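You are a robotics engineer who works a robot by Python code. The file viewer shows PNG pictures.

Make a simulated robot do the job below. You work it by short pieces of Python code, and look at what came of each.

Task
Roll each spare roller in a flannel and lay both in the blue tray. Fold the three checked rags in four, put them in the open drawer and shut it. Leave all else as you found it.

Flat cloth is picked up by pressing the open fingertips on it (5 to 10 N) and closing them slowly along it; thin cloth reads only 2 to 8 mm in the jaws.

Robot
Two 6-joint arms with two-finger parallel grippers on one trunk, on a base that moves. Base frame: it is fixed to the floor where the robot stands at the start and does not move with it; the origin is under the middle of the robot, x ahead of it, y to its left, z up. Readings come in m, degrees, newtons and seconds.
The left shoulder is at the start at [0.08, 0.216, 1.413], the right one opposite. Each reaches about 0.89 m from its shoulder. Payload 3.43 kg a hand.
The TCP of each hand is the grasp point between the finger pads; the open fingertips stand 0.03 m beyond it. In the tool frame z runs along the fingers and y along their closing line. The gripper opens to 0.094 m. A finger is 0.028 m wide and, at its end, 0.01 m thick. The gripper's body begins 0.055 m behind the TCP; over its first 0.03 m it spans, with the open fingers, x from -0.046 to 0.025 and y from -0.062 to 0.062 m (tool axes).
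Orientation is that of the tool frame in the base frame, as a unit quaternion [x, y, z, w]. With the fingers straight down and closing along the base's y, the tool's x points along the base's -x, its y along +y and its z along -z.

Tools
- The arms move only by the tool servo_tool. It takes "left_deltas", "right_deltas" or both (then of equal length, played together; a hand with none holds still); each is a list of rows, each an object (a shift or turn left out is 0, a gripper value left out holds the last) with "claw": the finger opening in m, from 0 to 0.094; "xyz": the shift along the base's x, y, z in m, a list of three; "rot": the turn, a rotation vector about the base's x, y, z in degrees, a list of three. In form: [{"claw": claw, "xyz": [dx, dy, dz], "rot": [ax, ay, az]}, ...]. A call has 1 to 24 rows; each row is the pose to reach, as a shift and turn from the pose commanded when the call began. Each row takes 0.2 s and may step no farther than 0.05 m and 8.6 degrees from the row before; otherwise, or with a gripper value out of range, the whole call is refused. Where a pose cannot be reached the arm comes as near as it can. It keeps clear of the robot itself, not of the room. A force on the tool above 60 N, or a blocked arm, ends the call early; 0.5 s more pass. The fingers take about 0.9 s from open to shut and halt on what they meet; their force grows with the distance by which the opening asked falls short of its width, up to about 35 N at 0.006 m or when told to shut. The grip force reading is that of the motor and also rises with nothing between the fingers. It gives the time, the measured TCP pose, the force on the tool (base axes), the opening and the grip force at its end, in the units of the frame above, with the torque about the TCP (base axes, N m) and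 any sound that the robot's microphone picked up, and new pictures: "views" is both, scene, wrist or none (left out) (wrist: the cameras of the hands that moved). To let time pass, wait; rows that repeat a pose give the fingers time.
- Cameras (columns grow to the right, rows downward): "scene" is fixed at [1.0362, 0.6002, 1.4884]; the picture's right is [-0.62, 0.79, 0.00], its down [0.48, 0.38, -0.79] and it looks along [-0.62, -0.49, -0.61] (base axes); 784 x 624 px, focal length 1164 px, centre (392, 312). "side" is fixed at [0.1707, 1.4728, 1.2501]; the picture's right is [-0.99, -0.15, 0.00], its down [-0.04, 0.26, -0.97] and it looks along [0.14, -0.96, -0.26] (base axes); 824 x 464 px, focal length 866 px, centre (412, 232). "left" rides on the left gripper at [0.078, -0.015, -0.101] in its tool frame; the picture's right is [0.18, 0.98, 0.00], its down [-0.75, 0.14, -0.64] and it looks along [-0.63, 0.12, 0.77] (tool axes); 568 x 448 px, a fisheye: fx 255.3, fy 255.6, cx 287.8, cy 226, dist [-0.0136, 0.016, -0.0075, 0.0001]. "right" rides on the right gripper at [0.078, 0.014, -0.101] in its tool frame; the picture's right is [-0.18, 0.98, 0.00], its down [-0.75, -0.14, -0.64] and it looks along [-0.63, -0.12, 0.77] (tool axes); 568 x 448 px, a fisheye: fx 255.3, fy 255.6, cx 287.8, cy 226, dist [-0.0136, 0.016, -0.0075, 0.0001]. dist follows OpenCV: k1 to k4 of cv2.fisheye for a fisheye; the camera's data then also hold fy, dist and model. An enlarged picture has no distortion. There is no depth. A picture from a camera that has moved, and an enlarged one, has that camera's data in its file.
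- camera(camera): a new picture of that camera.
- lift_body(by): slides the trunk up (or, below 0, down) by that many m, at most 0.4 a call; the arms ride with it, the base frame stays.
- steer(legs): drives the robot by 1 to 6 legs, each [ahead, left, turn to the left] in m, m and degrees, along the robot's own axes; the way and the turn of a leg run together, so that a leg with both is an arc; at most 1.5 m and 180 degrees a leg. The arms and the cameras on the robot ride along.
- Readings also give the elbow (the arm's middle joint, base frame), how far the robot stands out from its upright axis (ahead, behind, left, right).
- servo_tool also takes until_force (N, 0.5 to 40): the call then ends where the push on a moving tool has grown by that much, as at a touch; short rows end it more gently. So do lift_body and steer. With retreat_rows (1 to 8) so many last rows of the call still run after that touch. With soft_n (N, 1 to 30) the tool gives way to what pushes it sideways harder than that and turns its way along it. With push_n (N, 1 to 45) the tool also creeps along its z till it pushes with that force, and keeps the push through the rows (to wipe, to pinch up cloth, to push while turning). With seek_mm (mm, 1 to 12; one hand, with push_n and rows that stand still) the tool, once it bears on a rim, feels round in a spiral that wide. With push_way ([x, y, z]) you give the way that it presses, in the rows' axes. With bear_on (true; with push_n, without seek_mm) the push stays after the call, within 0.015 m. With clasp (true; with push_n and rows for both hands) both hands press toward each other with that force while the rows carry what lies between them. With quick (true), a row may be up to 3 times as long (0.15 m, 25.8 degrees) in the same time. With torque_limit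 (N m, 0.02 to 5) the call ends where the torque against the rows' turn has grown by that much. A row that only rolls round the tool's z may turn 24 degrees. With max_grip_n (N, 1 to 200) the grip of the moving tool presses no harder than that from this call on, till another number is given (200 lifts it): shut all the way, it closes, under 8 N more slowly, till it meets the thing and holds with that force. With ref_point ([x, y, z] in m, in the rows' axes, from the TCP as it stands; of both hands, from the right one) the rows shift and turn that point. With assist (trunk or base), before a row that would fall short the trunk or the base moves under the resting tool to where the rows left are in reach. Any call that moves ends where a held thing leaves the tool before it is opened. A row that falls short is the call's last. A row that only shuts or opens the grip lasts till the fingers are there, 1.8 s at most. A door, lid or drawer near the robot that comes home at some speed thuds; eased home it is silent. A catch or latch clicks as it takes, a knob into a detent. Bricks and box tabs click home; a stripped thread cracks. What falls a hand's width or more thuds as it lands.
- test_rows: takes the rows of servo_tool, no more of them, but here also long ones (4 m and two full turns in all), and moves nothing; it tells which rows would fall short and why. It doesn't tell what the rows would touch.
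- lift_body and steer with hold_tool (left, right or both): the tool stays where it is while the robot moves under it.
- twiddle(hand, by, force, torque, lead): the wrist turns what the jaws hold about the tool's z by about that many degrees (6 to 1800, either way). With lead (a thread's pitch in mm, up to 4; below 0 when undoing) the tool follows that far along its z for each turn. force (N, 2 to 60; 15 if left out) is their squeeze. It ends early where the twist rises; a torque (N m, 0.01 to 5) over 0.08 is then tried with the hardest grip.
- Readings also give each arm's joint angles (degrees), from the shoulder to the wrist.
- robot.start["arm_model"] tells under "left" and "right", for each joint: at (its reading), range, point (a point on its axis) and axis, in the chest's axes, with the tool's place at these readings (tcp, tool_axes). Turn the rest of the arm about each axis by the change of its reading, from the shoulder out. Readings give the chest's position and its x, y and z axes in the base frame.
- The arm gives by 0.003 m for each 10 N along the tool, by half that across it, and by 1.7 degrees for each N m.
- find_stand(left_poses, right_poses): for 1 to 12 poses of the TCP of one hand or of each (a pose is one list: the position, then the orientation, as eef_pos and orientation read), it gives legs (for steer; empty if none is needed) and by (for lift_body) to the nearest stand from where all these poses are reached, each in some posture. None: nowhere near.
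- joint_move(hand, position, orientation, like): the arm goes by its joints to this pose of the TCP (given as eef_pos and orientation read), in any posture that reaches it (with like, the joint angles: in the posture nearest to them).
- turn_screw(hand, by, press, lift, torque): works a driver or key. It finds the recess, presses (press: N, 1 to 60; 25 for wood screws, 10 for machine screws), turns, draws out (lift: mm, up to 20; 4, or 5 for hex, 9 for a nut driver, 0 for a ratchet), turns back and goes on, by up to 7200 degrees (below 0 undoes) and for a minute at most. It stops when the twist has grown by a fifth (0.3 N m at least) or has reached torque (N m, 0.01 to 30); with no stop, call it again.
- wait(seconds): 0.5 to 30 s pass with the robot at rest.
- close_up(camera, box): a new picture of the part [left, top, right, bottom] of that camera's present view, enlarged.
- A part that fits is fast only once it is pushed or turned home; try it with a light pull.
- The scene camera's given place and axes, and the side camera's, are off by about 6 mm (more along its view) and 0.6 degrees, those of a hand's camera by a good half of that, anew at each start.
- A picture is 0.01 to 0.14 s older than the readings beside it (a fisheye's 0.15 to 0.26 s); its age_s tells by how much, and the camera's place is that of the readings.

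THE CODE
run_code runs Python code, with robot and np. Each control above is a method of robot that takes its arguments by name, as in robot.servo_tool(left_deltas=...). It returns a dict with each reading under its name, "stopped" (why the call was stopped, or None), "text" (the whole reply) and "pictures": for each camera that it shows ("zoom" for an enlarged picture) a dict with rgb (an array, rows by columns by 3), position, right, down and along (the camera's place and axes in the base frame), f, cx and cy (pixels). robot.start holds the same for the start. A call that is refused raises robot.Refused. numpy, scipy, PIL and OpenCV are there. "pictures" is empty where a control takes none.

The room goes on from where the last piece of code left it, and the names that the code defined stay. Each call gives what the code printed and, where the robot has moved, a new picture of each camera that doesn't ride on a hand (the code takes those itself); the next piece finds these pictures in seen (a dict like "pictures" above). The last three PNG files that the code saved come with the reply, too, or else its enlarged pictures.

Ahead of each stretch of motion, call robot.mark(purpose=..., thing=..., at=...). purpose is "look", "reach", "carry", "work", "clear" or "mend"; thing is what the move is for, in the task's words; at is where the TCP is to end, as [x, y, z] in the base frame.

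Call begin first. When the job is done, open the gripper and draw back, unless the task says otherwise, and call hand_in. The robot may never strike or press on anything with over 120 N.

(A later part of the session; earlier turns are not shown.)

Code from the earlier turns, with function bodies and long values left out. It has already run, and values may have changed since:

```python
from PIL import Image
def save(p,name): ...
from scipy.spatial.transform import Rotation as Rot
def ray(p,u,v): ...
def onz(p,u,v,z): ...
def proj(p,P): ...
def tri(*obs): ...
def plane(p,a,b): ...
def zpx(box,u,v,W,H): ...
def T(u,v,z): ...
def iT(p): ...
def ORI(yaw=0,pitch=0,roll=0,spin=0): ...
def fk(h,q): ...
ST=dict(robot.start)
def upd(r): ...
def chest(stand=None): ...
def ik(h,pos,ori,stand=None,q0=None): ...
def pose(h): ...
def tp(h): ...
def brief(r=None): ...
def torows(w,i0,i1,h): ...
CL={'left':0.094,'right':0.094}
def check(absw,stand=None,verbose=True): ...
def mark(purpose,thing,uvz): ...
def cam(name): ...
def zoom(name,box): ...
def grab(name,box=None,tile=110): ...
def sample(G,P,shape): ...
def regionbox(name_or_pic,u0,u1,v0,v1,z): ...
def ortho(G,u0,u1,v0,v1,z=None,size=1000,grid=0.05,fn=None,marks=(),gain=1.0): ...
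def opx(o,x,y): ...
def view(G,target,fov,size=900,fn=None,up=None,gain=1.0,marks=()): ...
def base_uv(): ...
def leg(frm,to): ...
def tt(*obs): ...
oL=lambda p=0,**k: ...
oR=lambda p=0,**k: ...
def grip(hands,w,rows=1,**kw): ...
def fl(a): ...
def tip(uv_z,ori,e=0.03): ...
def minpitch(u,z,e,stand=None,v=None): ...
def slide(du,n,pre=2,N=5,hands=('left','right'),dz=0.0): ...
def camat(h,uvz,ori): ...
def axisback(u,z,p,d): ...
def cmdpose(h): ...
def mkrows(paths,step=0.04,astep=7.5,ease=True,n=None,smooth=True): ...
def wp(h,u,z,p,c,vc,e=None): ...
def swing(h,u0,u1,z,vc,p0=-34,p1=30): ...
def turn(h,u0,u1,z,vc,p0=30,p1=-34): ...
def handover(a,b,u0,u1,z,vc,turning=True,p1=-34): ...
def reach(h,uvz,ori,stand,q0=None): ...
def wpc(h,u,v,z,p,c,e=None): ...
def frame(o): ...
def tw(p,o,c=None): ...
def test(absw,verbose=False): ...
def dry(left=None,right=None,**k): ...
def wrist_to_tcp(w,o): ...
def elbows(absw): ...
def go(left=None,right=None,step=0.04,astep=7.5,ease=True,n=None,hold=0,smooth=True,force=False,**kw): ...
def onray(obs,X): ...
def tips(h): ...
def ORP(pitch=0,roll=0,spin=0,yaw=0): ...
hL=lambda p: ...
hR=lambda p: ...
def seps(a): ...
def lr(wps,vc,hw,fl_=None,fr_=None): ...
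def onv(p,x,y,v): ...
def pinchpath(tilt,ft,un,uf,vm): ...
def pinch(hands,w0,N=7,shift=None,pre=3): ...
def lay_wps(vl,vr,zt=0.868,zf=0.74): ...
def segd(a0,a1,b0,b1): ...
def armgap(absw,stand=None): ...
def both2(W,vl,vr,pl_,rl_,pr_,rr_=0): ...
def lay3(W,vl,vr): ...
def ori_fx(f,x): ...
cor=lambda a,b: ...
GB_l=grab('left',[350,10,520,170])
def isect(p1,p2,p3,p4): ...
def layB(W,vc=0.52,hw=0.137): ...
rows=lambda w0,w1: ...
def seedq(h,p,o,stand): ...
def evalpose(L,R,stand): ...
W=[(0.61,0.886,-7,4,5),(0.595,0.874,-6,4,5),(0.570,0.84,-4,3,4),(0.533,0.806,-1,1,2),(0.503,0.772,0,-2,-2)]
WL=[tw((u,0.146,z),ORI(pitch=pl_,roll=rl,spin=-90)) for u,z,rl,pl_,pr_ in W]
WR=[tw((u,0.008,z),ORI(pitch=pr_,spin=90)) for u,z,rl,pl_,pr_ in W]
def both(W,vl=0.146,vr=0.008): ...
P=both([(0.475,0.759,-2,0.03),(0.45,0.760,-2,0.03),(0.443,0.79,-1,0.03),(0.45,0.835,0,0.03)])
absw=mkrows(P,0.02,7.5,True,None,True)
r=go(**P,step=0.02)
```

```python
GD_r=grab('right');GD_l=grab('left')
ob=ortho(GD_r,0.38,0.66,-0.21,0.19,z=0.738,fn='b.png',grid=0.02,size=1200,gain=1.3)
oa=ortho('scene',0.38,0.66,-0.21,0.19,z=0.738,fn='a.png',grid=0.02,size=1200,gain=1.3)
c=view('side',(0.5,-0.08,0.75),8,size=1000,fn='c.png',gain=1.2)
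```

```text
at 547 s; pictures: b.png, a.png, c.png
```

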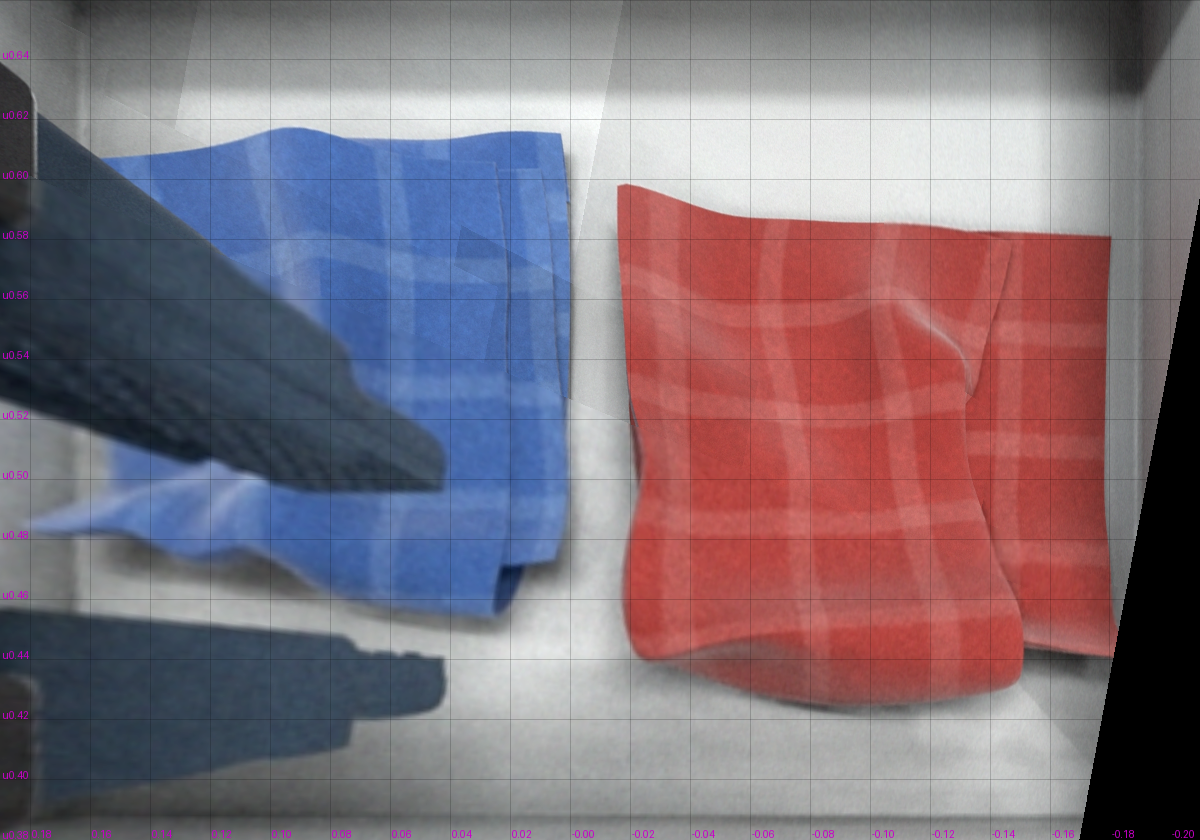

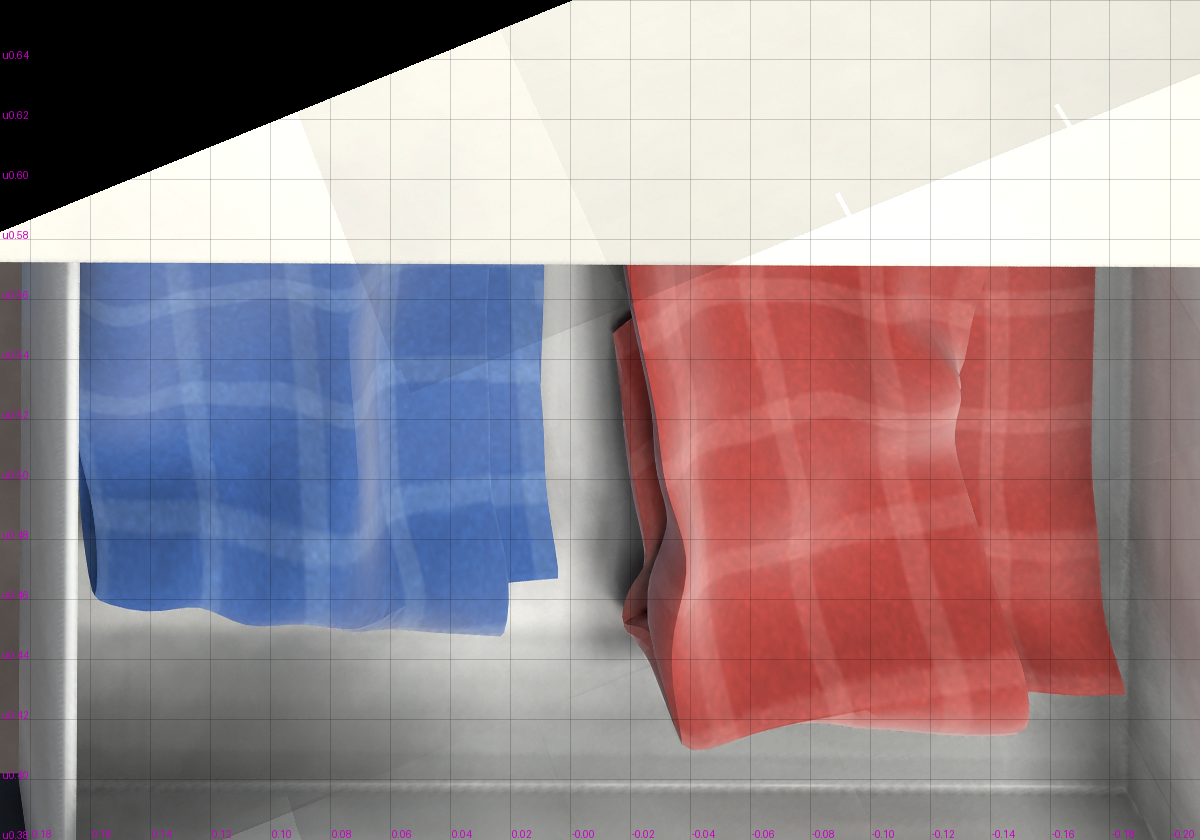

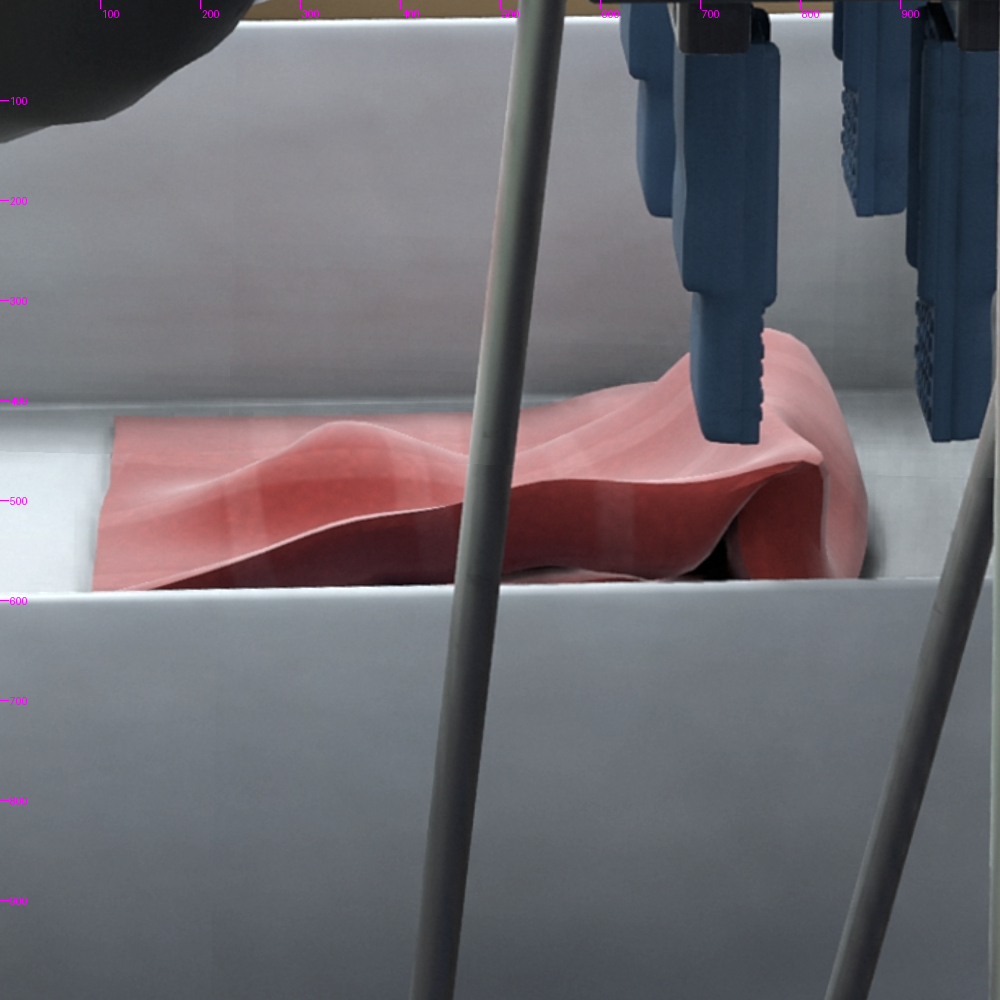

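```python
for nm in ('GA_r','GA_l','GB_l','GB_r'):
    G=globals()[nm];print(nm,iT(G['base']['position']),len(G['tiles']))
ims=[]
for nm in ('GA_r','GA_l','GB_l','GB_r'):
    G=globals()[nm];d=np.linalg.norm(iT(G['base']['position'])-np.array([1.1,0.13,0.87]))
    p=view(G,(1.1,0.13,0.87),np.degrees(2*np.arctan(0.17/d)),size=700,fn='t.png',gain=1.3);ims.append(np.array(Image.open('t.png')))
Image.fromarray(np.vstack([np.hstack(ims[:2]),np.hstack(ims[2:])])).save('a.png')
import os;os.remove('t.png')
```

```text
GA_r [ 0.6686 -0.083   1.1508] 6
GA_l [0.5665 0.2078 1.1304] 6
GB_l [0.8152 0.2671 1.1218] 4
GB_r [0.598  0.0509 1.3212] 1
at 547 s; pictures: a.png
```

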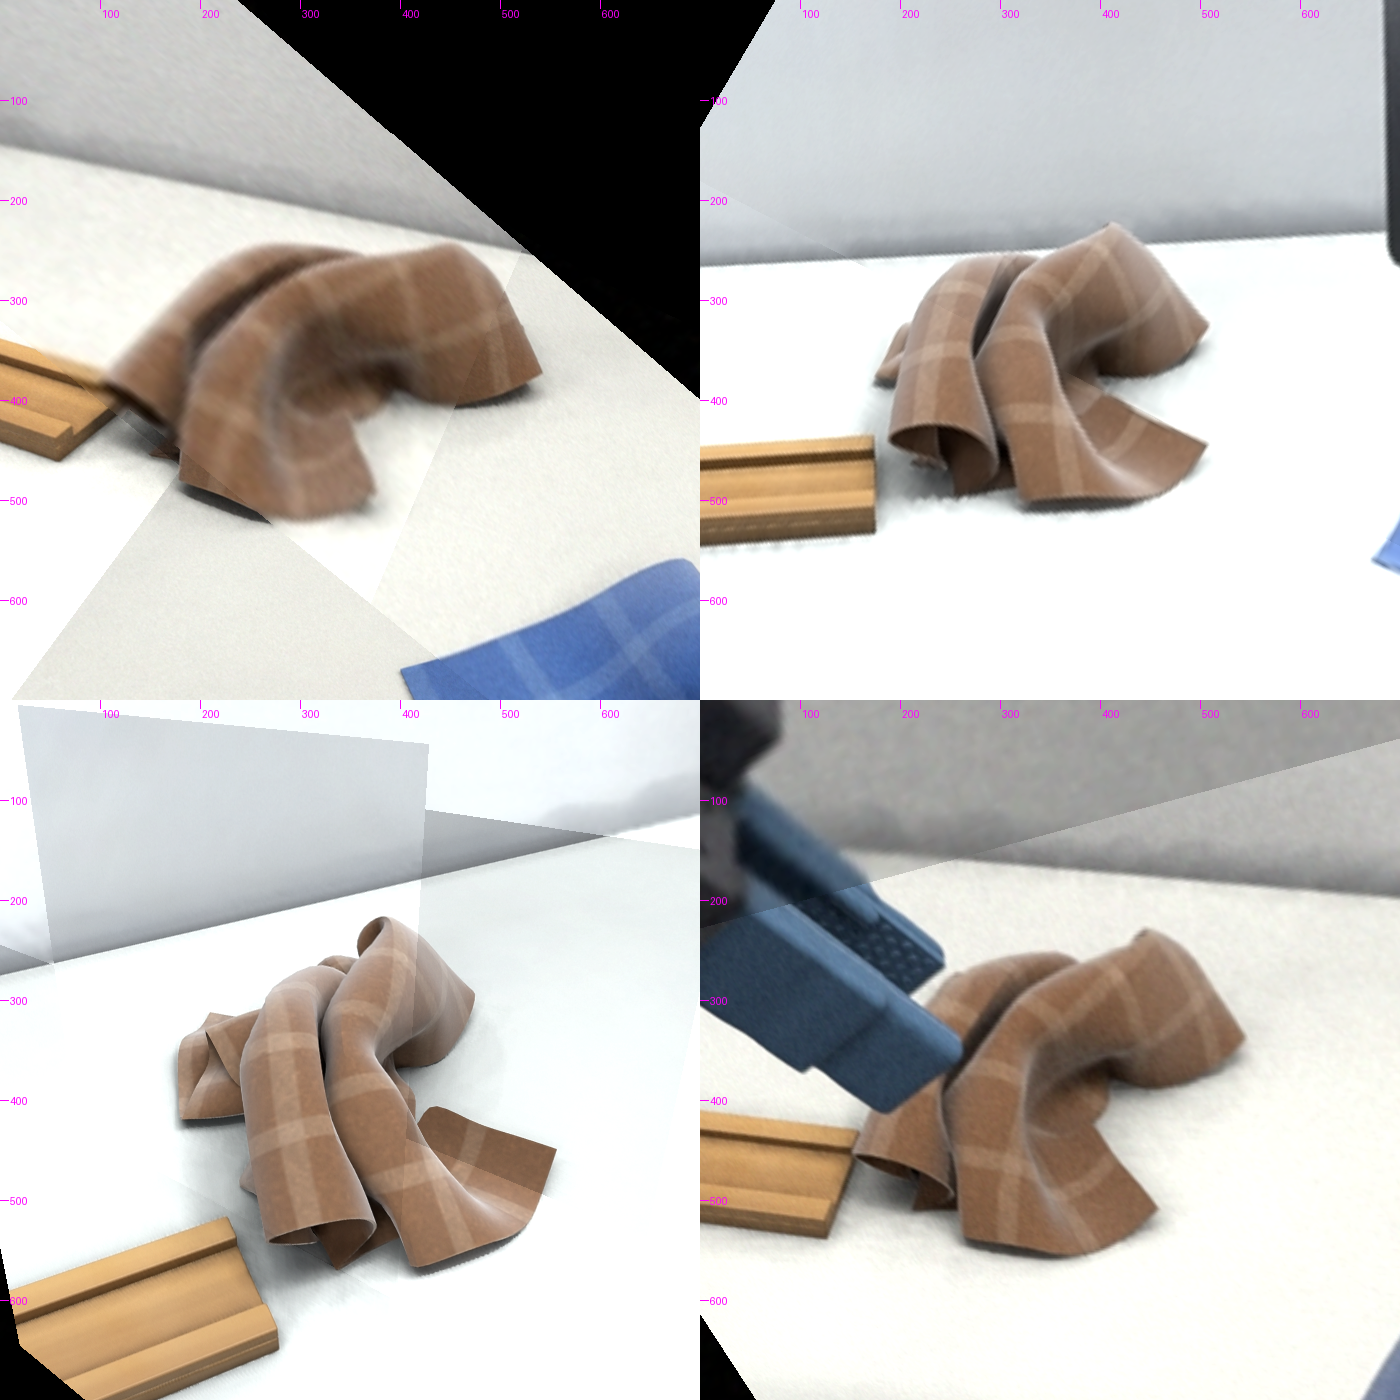

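```python
VW={}
for nm in ('GA_r','GA_l','GB_l','GB_r'):
    G=globals()[nm];d=np.linalg.norm(iT(G['base']['position'])-np.array([1.1,0.13,0.87]))
    VW[nm]=view(G,(1.1,0.13,0.87),np.degrees(2*np.arctan(0.17/d)),size=700)
def t4(**k): return tt(*[(VW[n],*p) for n,p in k.items()])
print('C1',t4(GA_l=(508,445),GB_l=(557,450),GB_r=(458,510)))
print('C2',t4(GA_r=(542,373),GA_l=(509,327),GB_l=(475,295),GB_r=(545,338)))
print('top',t4(GA_l=(410,223),GB_l=(385,217),GB_r=(447,230)))
print('C1 back edge end',t4(GA_l=(402,393),GB_l=(435,407),GB_r=(395,420),GA_r=(350,410)))
print('C1 front edge low',t4(GA_l=(430,497),GB_l=(490,545),GB_r=(380,555)))
print('front edge end',t4(GA_l=(322,500),GB_l=(415,567),GB_r=(265,540),GA_r=(182,480)))
p=view(GB_l,(1.1,0.09,0.88),30,size=1100,fn='a.png',gain=1.3)
p=view(GB_l,(1.13,0.2,0.87),22,size=900,fn='b.png',gain=1.3)
```

```text
C1 (array([1.0125, 0.0711, 0.8599]), array([0.0032, 0.0033, 0.003 ]))
C2 (array([1.1285, 0.0405, 0.863 ]), array([0.0023, 0.002 , 0.0044, 0.0044]))
top (array([1.1415, 0.0912, 0.9159]), array([0.0031, 0.0029, 0.0021]))
C1 back edge end (array([1.0575, 0.108 , 0.8652]), array([0.0043, 0.0047, 0.0059, 0.0015]))
C1 front edge low (array([1.0003, 0.1079, 0.8381]), array([0.0076, 0.0099, 0.007 ]))
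front edge end (array([0.9887, 0.1549, 0.855 ]), array([0.0033, 0.0041, 0.005 , 0.0024]))
at 547 s; pictures: a.png, b.png
```

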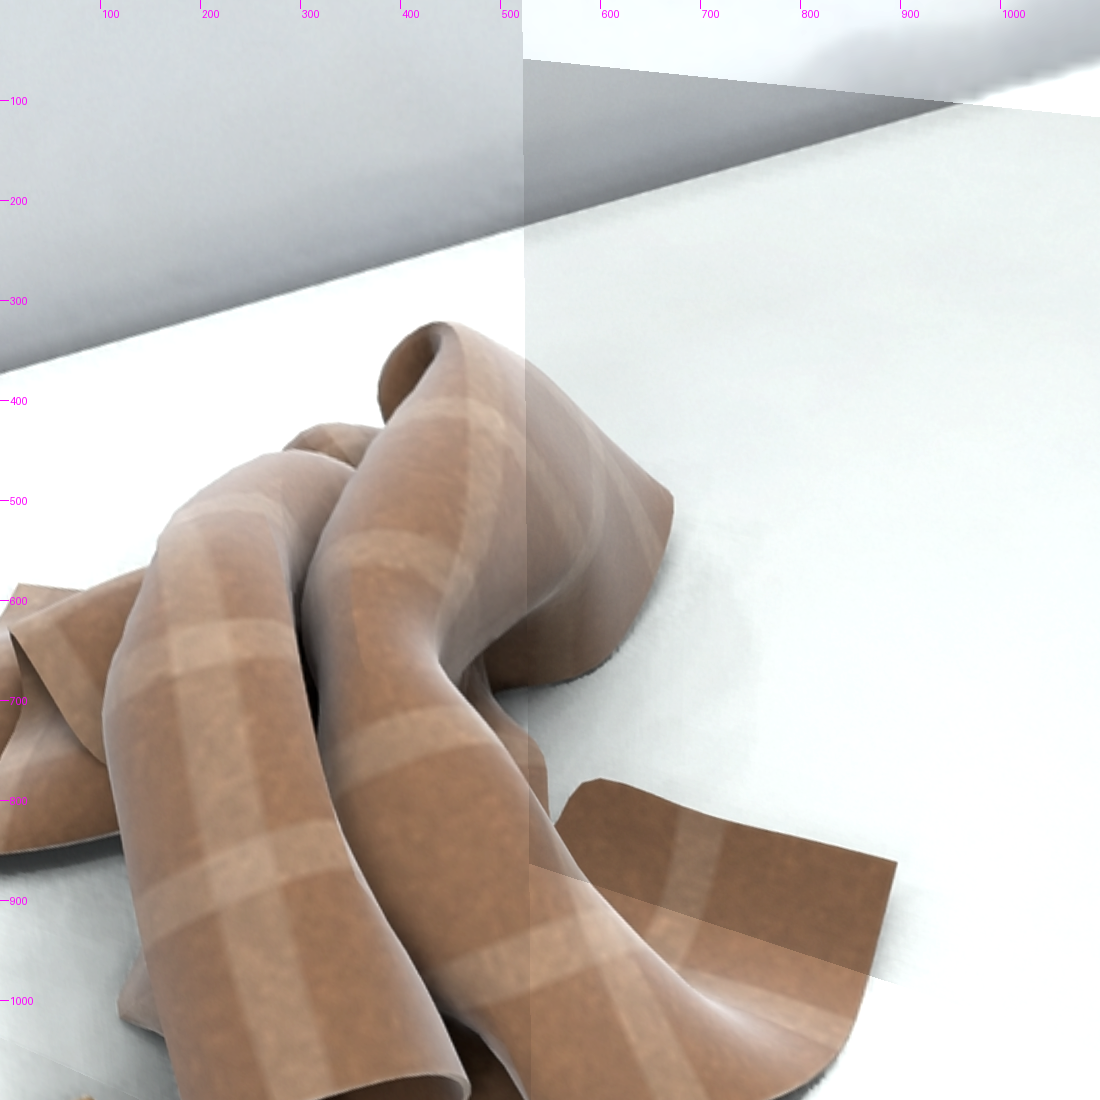

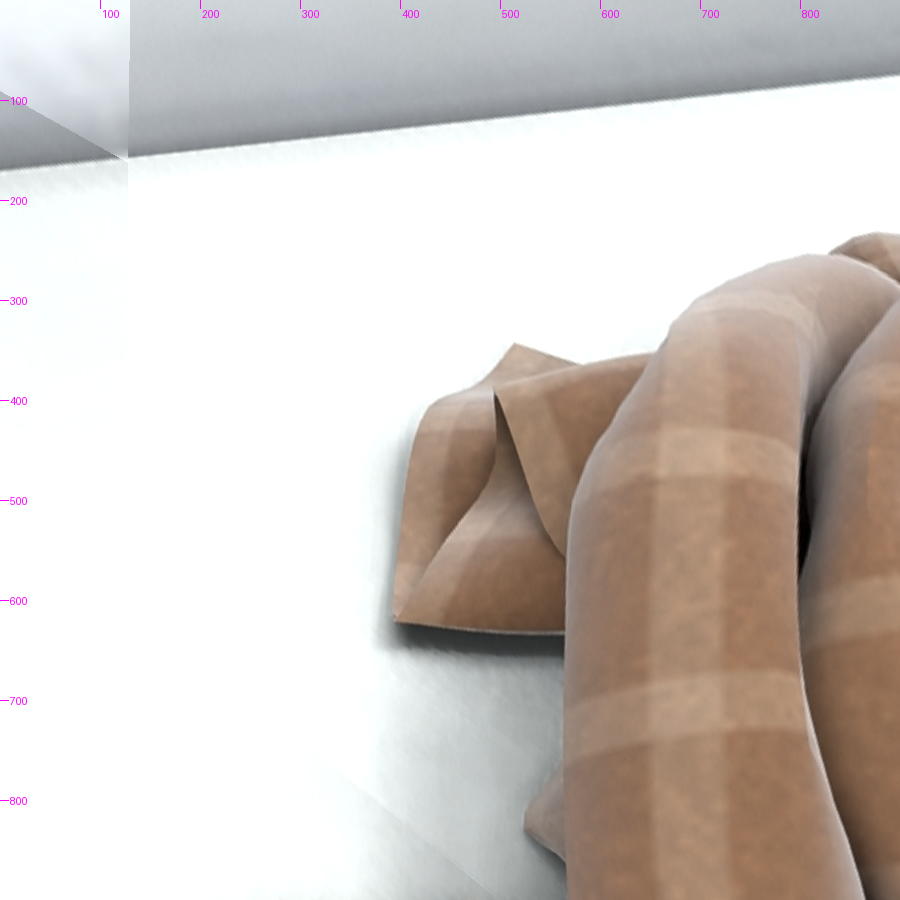

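```python
for stand in [(0.381,0.449,1.5,0),(0.381,0.449,1.455,0),(0.381,0.449,1.42,0),(0.40,0.449,1.5,0),(0.40,0.449,1.455,0),(0.41,0.449,1.5,0)]:
    out=[]
    for p in (0,6,12,20):
        o_=Rot.from_rotvec(np.radians(p)*T(np.sin(np.radians(39)),-np.cos(np.radians(39)),0))*ORI(spin=39)
        q,e=seedq('right',tip((1.017,0.09,0.853),o_),o_,stand);out.append((p,e,int(q[3])))
    print(stand,out,frame(o_))
print(ST['stands out'])
```

```text
(0.381, 0.449, 1.5, 0) [(0, 16.8, 12), (6, 9.1, 12), (12, 2.9, 12), (20, 0.0, 24)] (array([ 0.2658,  0.2152, -0.9397]), array([-0.6293,  0.7771, -0.    ]))
(0.381, 0.449, 1.455, 0) [(0, 0.0, 21), (6, 0.0, 35), (12, 0.0, 42), (20, 0.0, 47)] (array([ 0.2658,  0.2152, -0.9397]), array([-0.6293,  0.7771, -0.    ]))
(0.381, 0.449, 1.42, 0) [(0, 0.0, 40), (6, 0.0, 47), (12, 0.0, 52), (20, 0.0, 56)] (array([ 0.2658,  0.2152, -0.9397]), array([-0.6293,  0.7771, -0.    ]))
(0.4, 0.449, 1.5, 0) [(0, 5.9, 12), (6, 0.0, 22), (12, 0.0, 32), (20, 0.0, 38)] (array([ 0.2658,  0.2152, -0.9397]), array([-0.6293,  0.7771, -0.    ]))
(0.4, 0.449, 1.455, 0) [(0, 0.0, 38), (6, 0.0, 45), (12, 0.0, 50), (20, 0.0, 54)] (array([ 0.2658,  0.2152, -0.9397]), array([-0.6293,  0.7771, -0.    ]))
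(0.41, 0.449, 1.5, 0) [(0, 0.3, 12), (6, 0.0, 32), (12, 0.0, 38), (20, 0.0, 43)] (array([ 0.2658,  0.2152, -0.9397]), array([-0.6293,  0.7771, -0.    ]))
[0.51, 0.35, 0.37, 0.36]
at 547 s; pictures: none, as the robot has not moved
```

```python
mark('reach','brown checked rag',(1.017,0.09,0.95))
r=upd(robot.lift_body(by=0.07))
lg=leg(base_uv(),(0.385,0.452,0));print(lg)
r=upd(robot.steer(legs=[lg]));brief(r);print(base_uv(),r['stopped'],tips('left'),tips('right'))
```

```text
[-0.009206375386362733, -0.001927814332487158, 64.6]
left uvz [0.6829 0.3745 0.9348] z [ 0.  0. -1.] y [0.44 0.9  0.  ] open 0.0296 grip 0.0 F [-1.8 -0.1 -2.6] q [-53.2, 1.9, 0.0, 103.0, -0.3, -104.8, 27.6]
right uvz [0.807  0.3153 0.9349] z [ 0. -0. -1.] y [-0.43 -0.9  -0.  ] open 0.0296 grip 0.0 F [ 1.6  0.5 -1. ] q [-13.3, -0.1, 0.0, 105.2, -0.1, -105.0, -141.5]
chest [0.3844 0.4535 1.4554] head 15.7 t 551.1
[ 0.3831  0.4503 -0.5   ] None [0.683  0.3746 0.9048] [0.8071 0.3153 0.9049]
at 551 s; pictures: scene, side
```

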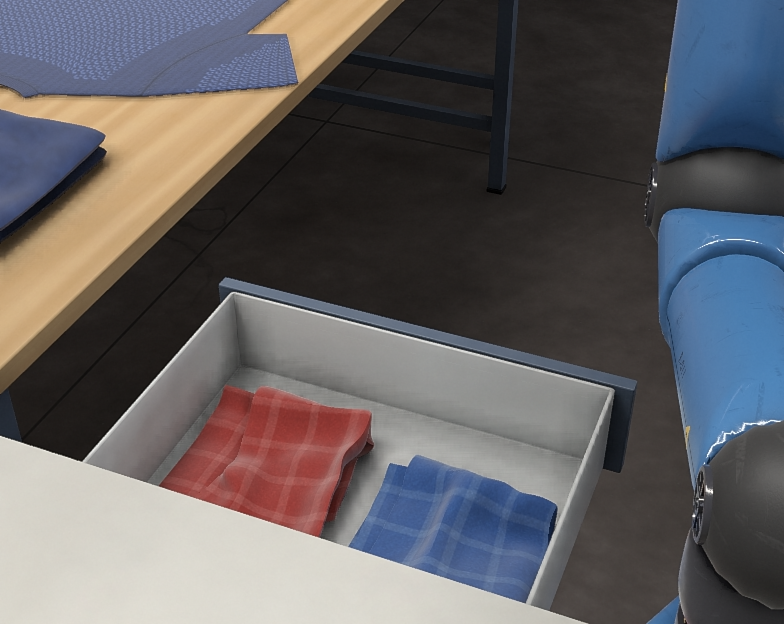

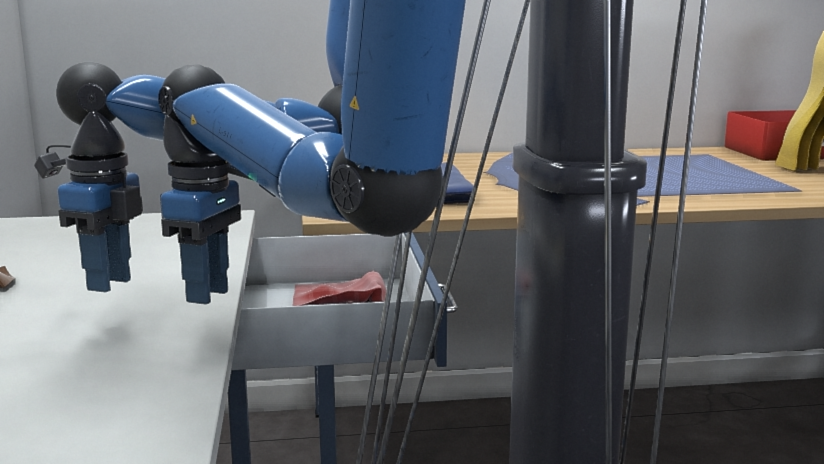

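```python
def hdir(head,tilt):
    h,t=np.radians(head),np.radians(tilt);return np.array([np.cos(h)*np.sin(t),np.sin(h)*np.sin(t),-np.cos(t)])
oB=ORI(spin=39)
WR=[tw((0.90,0.20,0.935),ORI(spin=100),0.05),tw((1.005,0.08,0.905),oB,0.05)]
oW=ori_fx(hdir(-45,55),np.array([0,0,1.]))
WL=[tw((0.72,0.47,0.94),Rot.from_euler('z',0)*ORI(pitch=10,roll=-10,spin=45),0.04),tw((0.80,0.56,0.99),oW,0.04)]
absw=mkrows({'left':WL,'right':WR},0.045,8,True,None,True);print(test(absw)['text']);print(armgap(absw));check(absw);elbows(absw)
```

```text
every row is in reach
[0.085, 0.098, 0.124, 0.148, 0.172, 0.194, 0.214, 0.233, 0.25, 0.266, 0.281, 0.301, 0.319, 0.335, 0.349, 0.362, 0.373, 0.386, 0.398, 0.41, 0.423, 0.435, 0.449, 0.456]
left rows 23 maxerr 0.0 bad [] qmin [ -53.2  -24.9    0.   102.9   -0.3 -104.8   27.6] qmax [  8.5   1.9   0.  126.9  45.4 -66.7 120.8] maxdq 5.9
right rows 23 maxerr 0.0 bad [] qmin [ -13.3   -0.     0.    50.4    0.  -107.8 -141.5] qmax [ 15.7  37.3   0.  105.1   0.  -87.7 -55.1] maxdq 5.0
left elbow radius [0.207, 0.21, 0.216, 0.221, 0.226, 0.231, 0.235, 0.238, 0.241, 0.244, 0.246, 0.247, 0.246, 0.244, 0.24, 0.236, 0.231, 0.226, 0.221, 0.216, 0.211, 0.207, 0.203, 0.202]
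right elbow radius [0.237, 0.239, 0.244, 0.249, 0.255, 0.263, 0.27, 0.278, 0.286, 0.295, 0.304, 0.313, 0.322, 0.331, 0.34, 0.35, 0.359, 0.369, 0.378, 0.389, 0.399, 0.41, 0.421, 0.427]
at 551 s; pictures: scene, side
```

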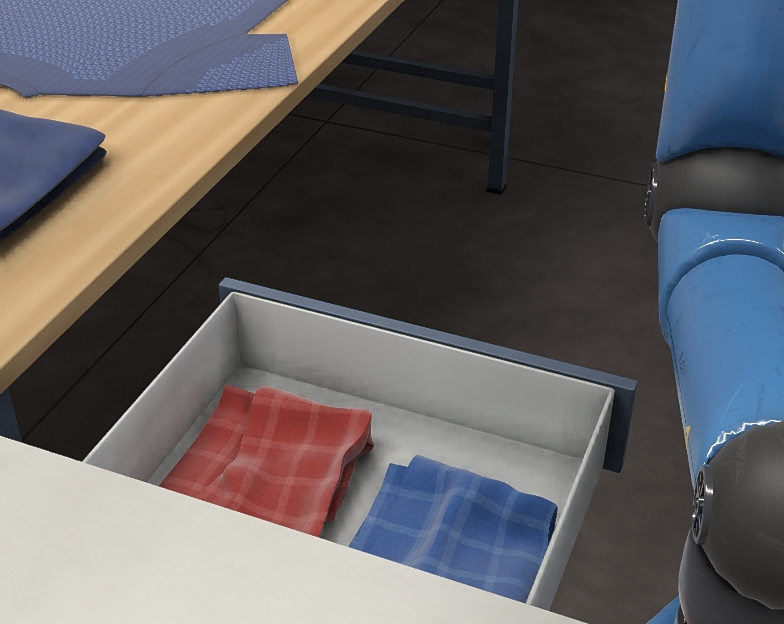

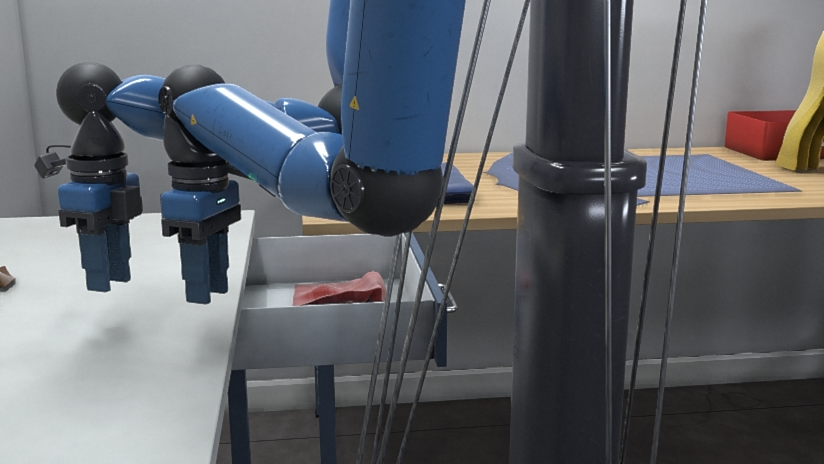

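```python
r=go(left=WL,right=WR,step=0.045,astep=8);brief(r)
GE_r=grab('right')
b=view(GE_r,(1.03,0.10,0.865),60,size=1000,fn='b.png',gain=1.4)
ob=ortho(GE_r,0.96,1.12,0.02,0.18,z=0.858,fn='a.png',grid=0.01,size=900,gain=1.4)
c=view('side',(1.0,0.08,0.87),4.5,size=900,fn='c.png',gain=1.2)
```

```text
left uvz [0.7824 0.5769 1.0073] z [ 0.58 -0.58 -0.57] y [-0.71 -0.71 -0.  ] open 0.0397 grip 0.0 F [ 0.4 -0.3 -1.8] q [8.7, -25.0, 0.0, 124.0, 45.7, -66.6, 120.3]
right uvz [1.004  0.0788 0.9351] z [-0.  0. -1.] y [-0.63  0.78  0.  ] open 0.0496 grip 0.0 F [-0.7  0.2 -0.5] q [15.7, 37.2, 0.0, 50.6, 0.0, -87.9, -55.2]
chest [0.3838 0.4526 1.4553] head 15.6 t 556.2
  > left joints allow a turn about the tool's z of: [290.0, -50.0]
  > right joints allow a turn about the tool's z of: [220.0, -110.0]
at 556 s; pictures: scene, side, b.png, a.png, c.png
```

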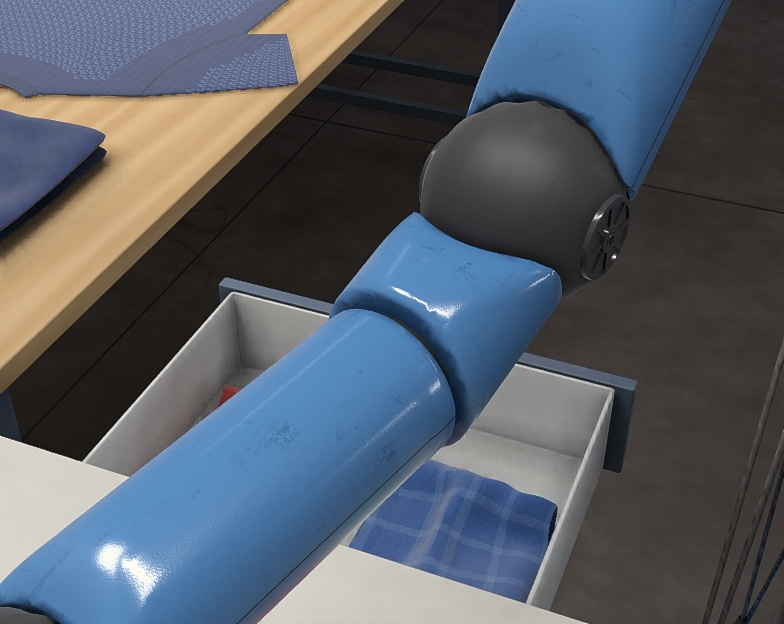

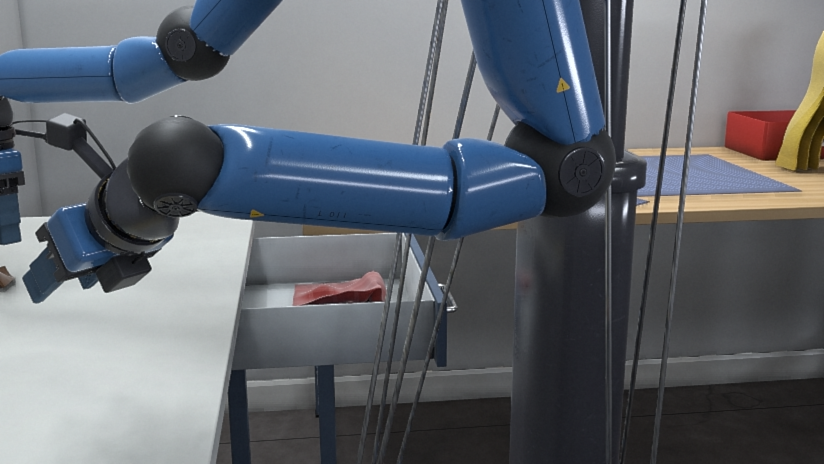

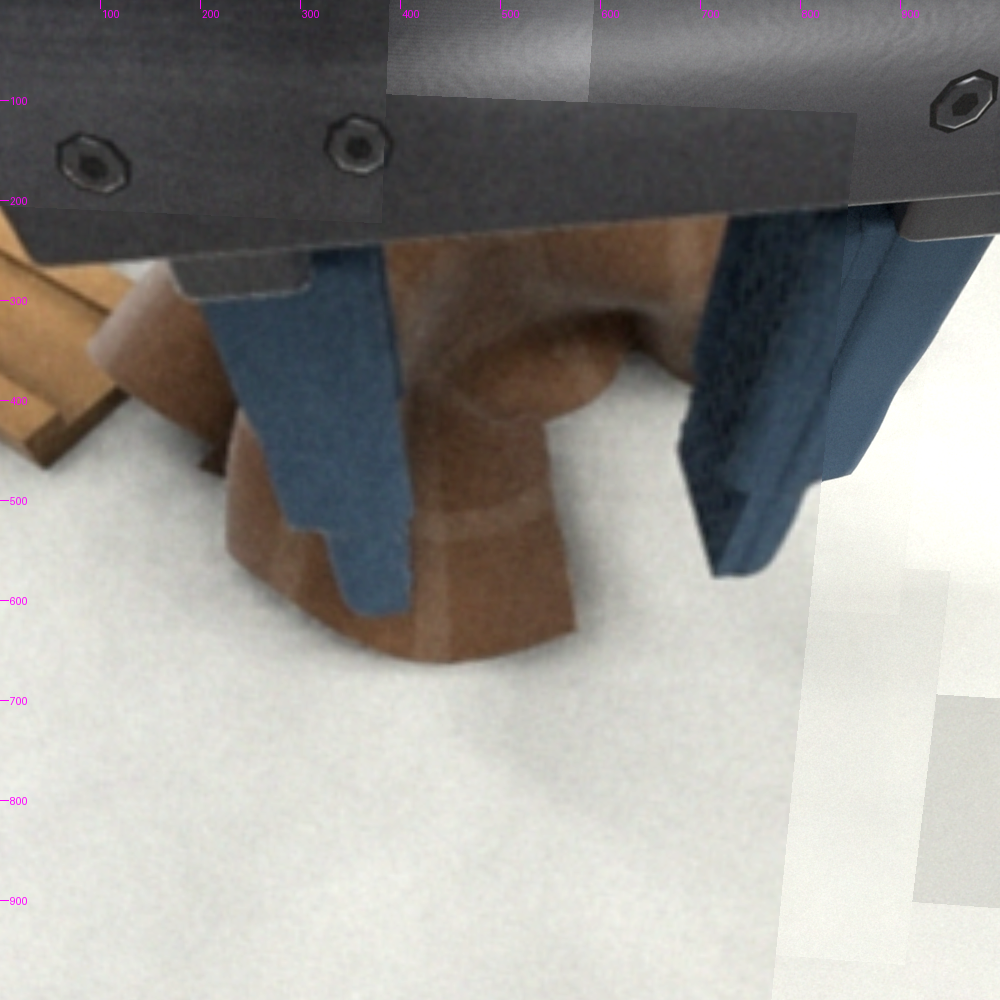

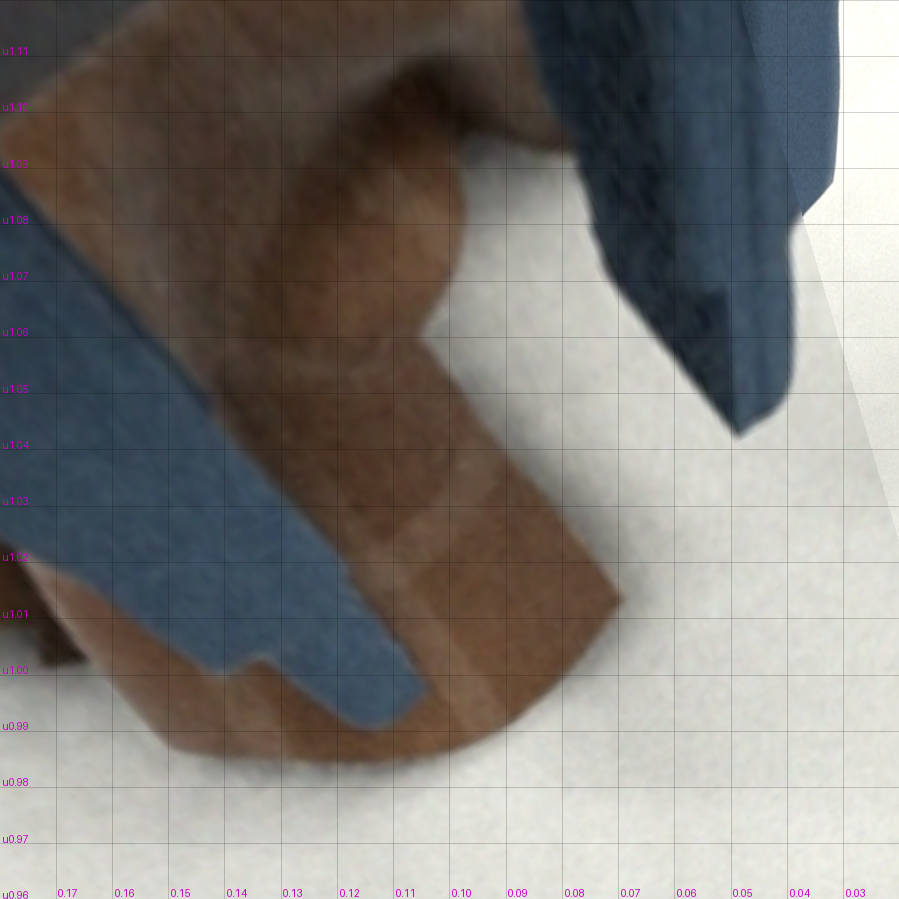

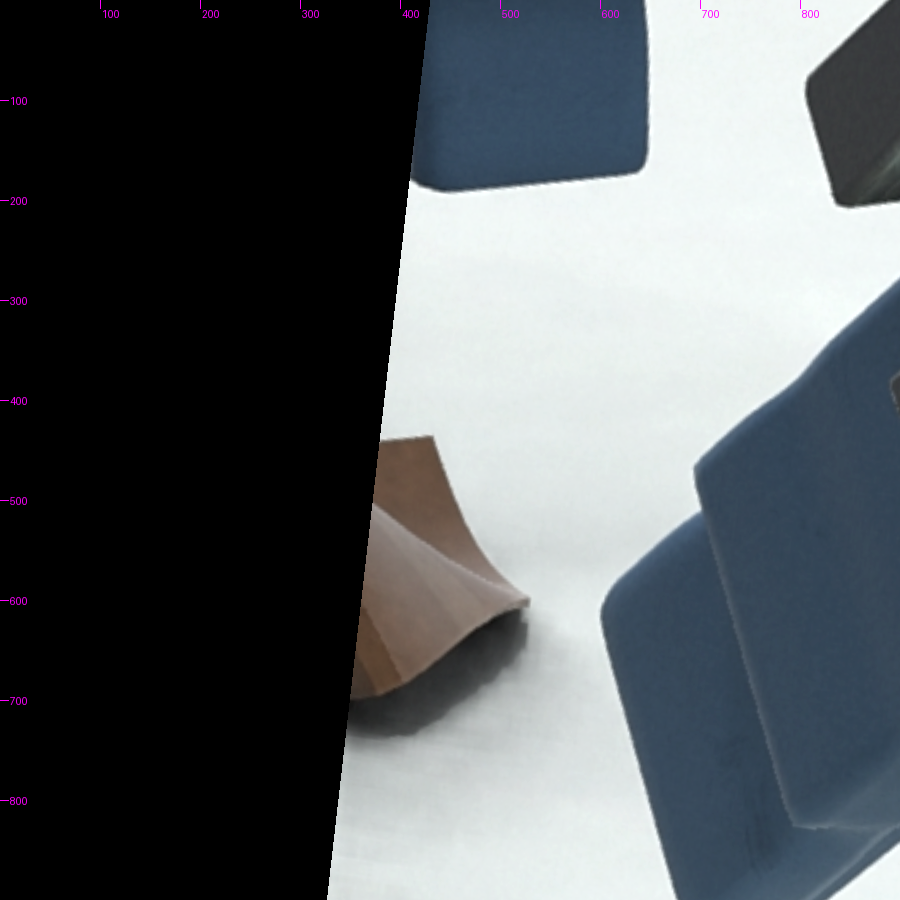

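```python
a=view('left',(1.02,0.1,0.865),14,size=900,fn='a.png',gain=1.3)
print(tt((b,577,630),(c,433,436)))
print(tt((b,577,630),(VW['GB_l'],557,450)),tt((b,577,630),(VW['GA_l'],508,445)))
print(tt((b,545,423),(VW['GB_l'],435,407)),tt((b,435,661),(VW['GB_l'],527,520)))
```

```text
(array([1.0077, 0.0671, 0.8683]), array([0.0013, 0.0013]))
(array([1.0138, 0.0693, 0.8546]), array([0.0012, 0.0012])) (array([1.0143, 0.071 , 0.8599]), array([0.0025, 0.0025]))
(array([1.06  , 0.1053, 0.857 ]), array([0.001, 0.001])) (array([0.9948, 0.0965, 0.8409]), array([0.0009, 0.0009]))
at 556 s; pictures: a.png
```

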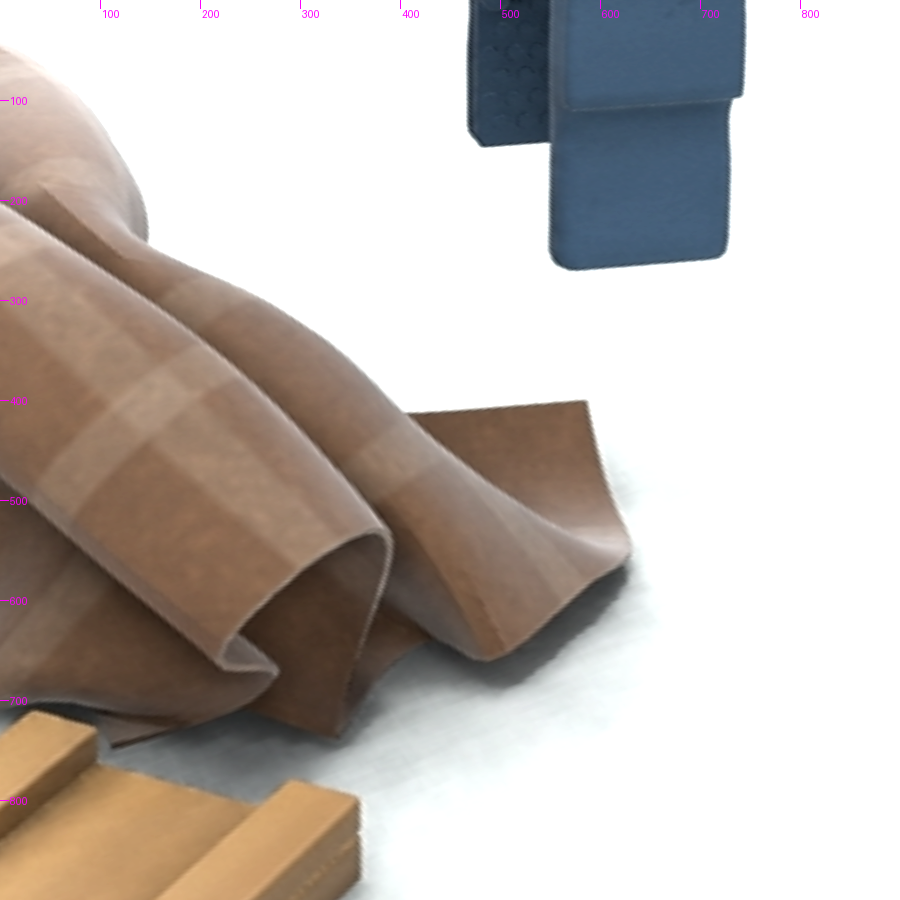

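```python
print(tt((b,577,630),(a,587,401)))
print(tt((b,230,548),(a,485,660)))
print(tt((b,345,638),(a,632,552)),tt((b,400,658),(a,632,552)))
for z in (0.852,0.858,0.864): print(z,iT(onz(b,577,630,z)),iT(onz(a,587,401,z)))
```

```text
(array([1.0097, 0.0678, 0.8641]), array([0.0011, 0.0011]))
(array([0.9886, 0.1509, 0.8557]), array([0., 0.]))
(array([0.9823, 0.111 , 0.8592]), array([0.0015, 0.0015])) (array([0.9869, 0.0999, 0.8532]), array([0.0014, 0.0014]))
0.852 [1.0162 0.0701 0.852 ] [1.0194 0.0437 0.852 ]
0.858 [1.0136 0.0691 0.858 ] [1.0139 0.056  0.858 ]
0.864 [1.011  0.0682 0.864 ] [1.0084 0.0684 0.864 ]
at 556 s; pictures: none, as the robot has not moved
```

```python
e_=np.array([np.cos(np.radians(37.5)),np.sin(np.radians(37.5))]);n_=np.array([-e_[1],e_[0]])
pc=np.array([1.0105,0.0685])+0.0105*n_+0.013*e_;print(pc)
oB=ORI(spin=37.5)
mark('reach','brown checked rag',(pc[0],pc[1],0.882))
r=go(right=[tw((pc[0],pc[1],0.875),oB,0.042),tw((pc[0],pc[1],0.855),oB,0.042)],step=0.025)
rows=[{'xyz':[0,0,-0.002]},{'xyz':[0,0,-0.003]}]+[{'claw':w,'xyz':fl(T(*(n_*s),-0.003))} for w,s in ((0.032,0.002),(0.022,0.004),(0.013,0.006),(0,0.007),(0,0.007))]
r=upd(robot.servo_tool(right_deltas=rows,push_n=5));CL['right']=0.0
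brief(r)
b=view('right',(pc[0],pc[1],0.865),50,size=800,fn='b.png',gain=1.4)
a=view('left',(1.02,0.1,0.865),14,size=800,fn='a.png',gain=1.3)
```

```text
[1.0144 0.0847]
left uvz [0.7818 0.577  1.0073] z [ 0.58 -0.58 -0.57] y [-0.71 -0.7  -0.  ] open 0.0397 grip 0.0 F [ 0.7  0.1 -1.9] q [8.6, -25.0, 0.0, 124.0, 45.7, -66.6, 120.3]
right uvz [1.0122 0.0894 0.8814] z [ 0. -0. -1.] y [-0.61  0.8  -0.  ] open 0.002 grip 35.2 F [ 3.  -1.   5.3] q [14.4, 44.4, 0.0, 27.0, -0.2, -71.2, -52.2]
chest [0.383  0.4528 1.4554] head 15.6 t 559.9
  > right joints allow a turn about the tool's z of: [220.0, -120.0]
at 560 s; pictures: scene, side, b.png, a.png
```

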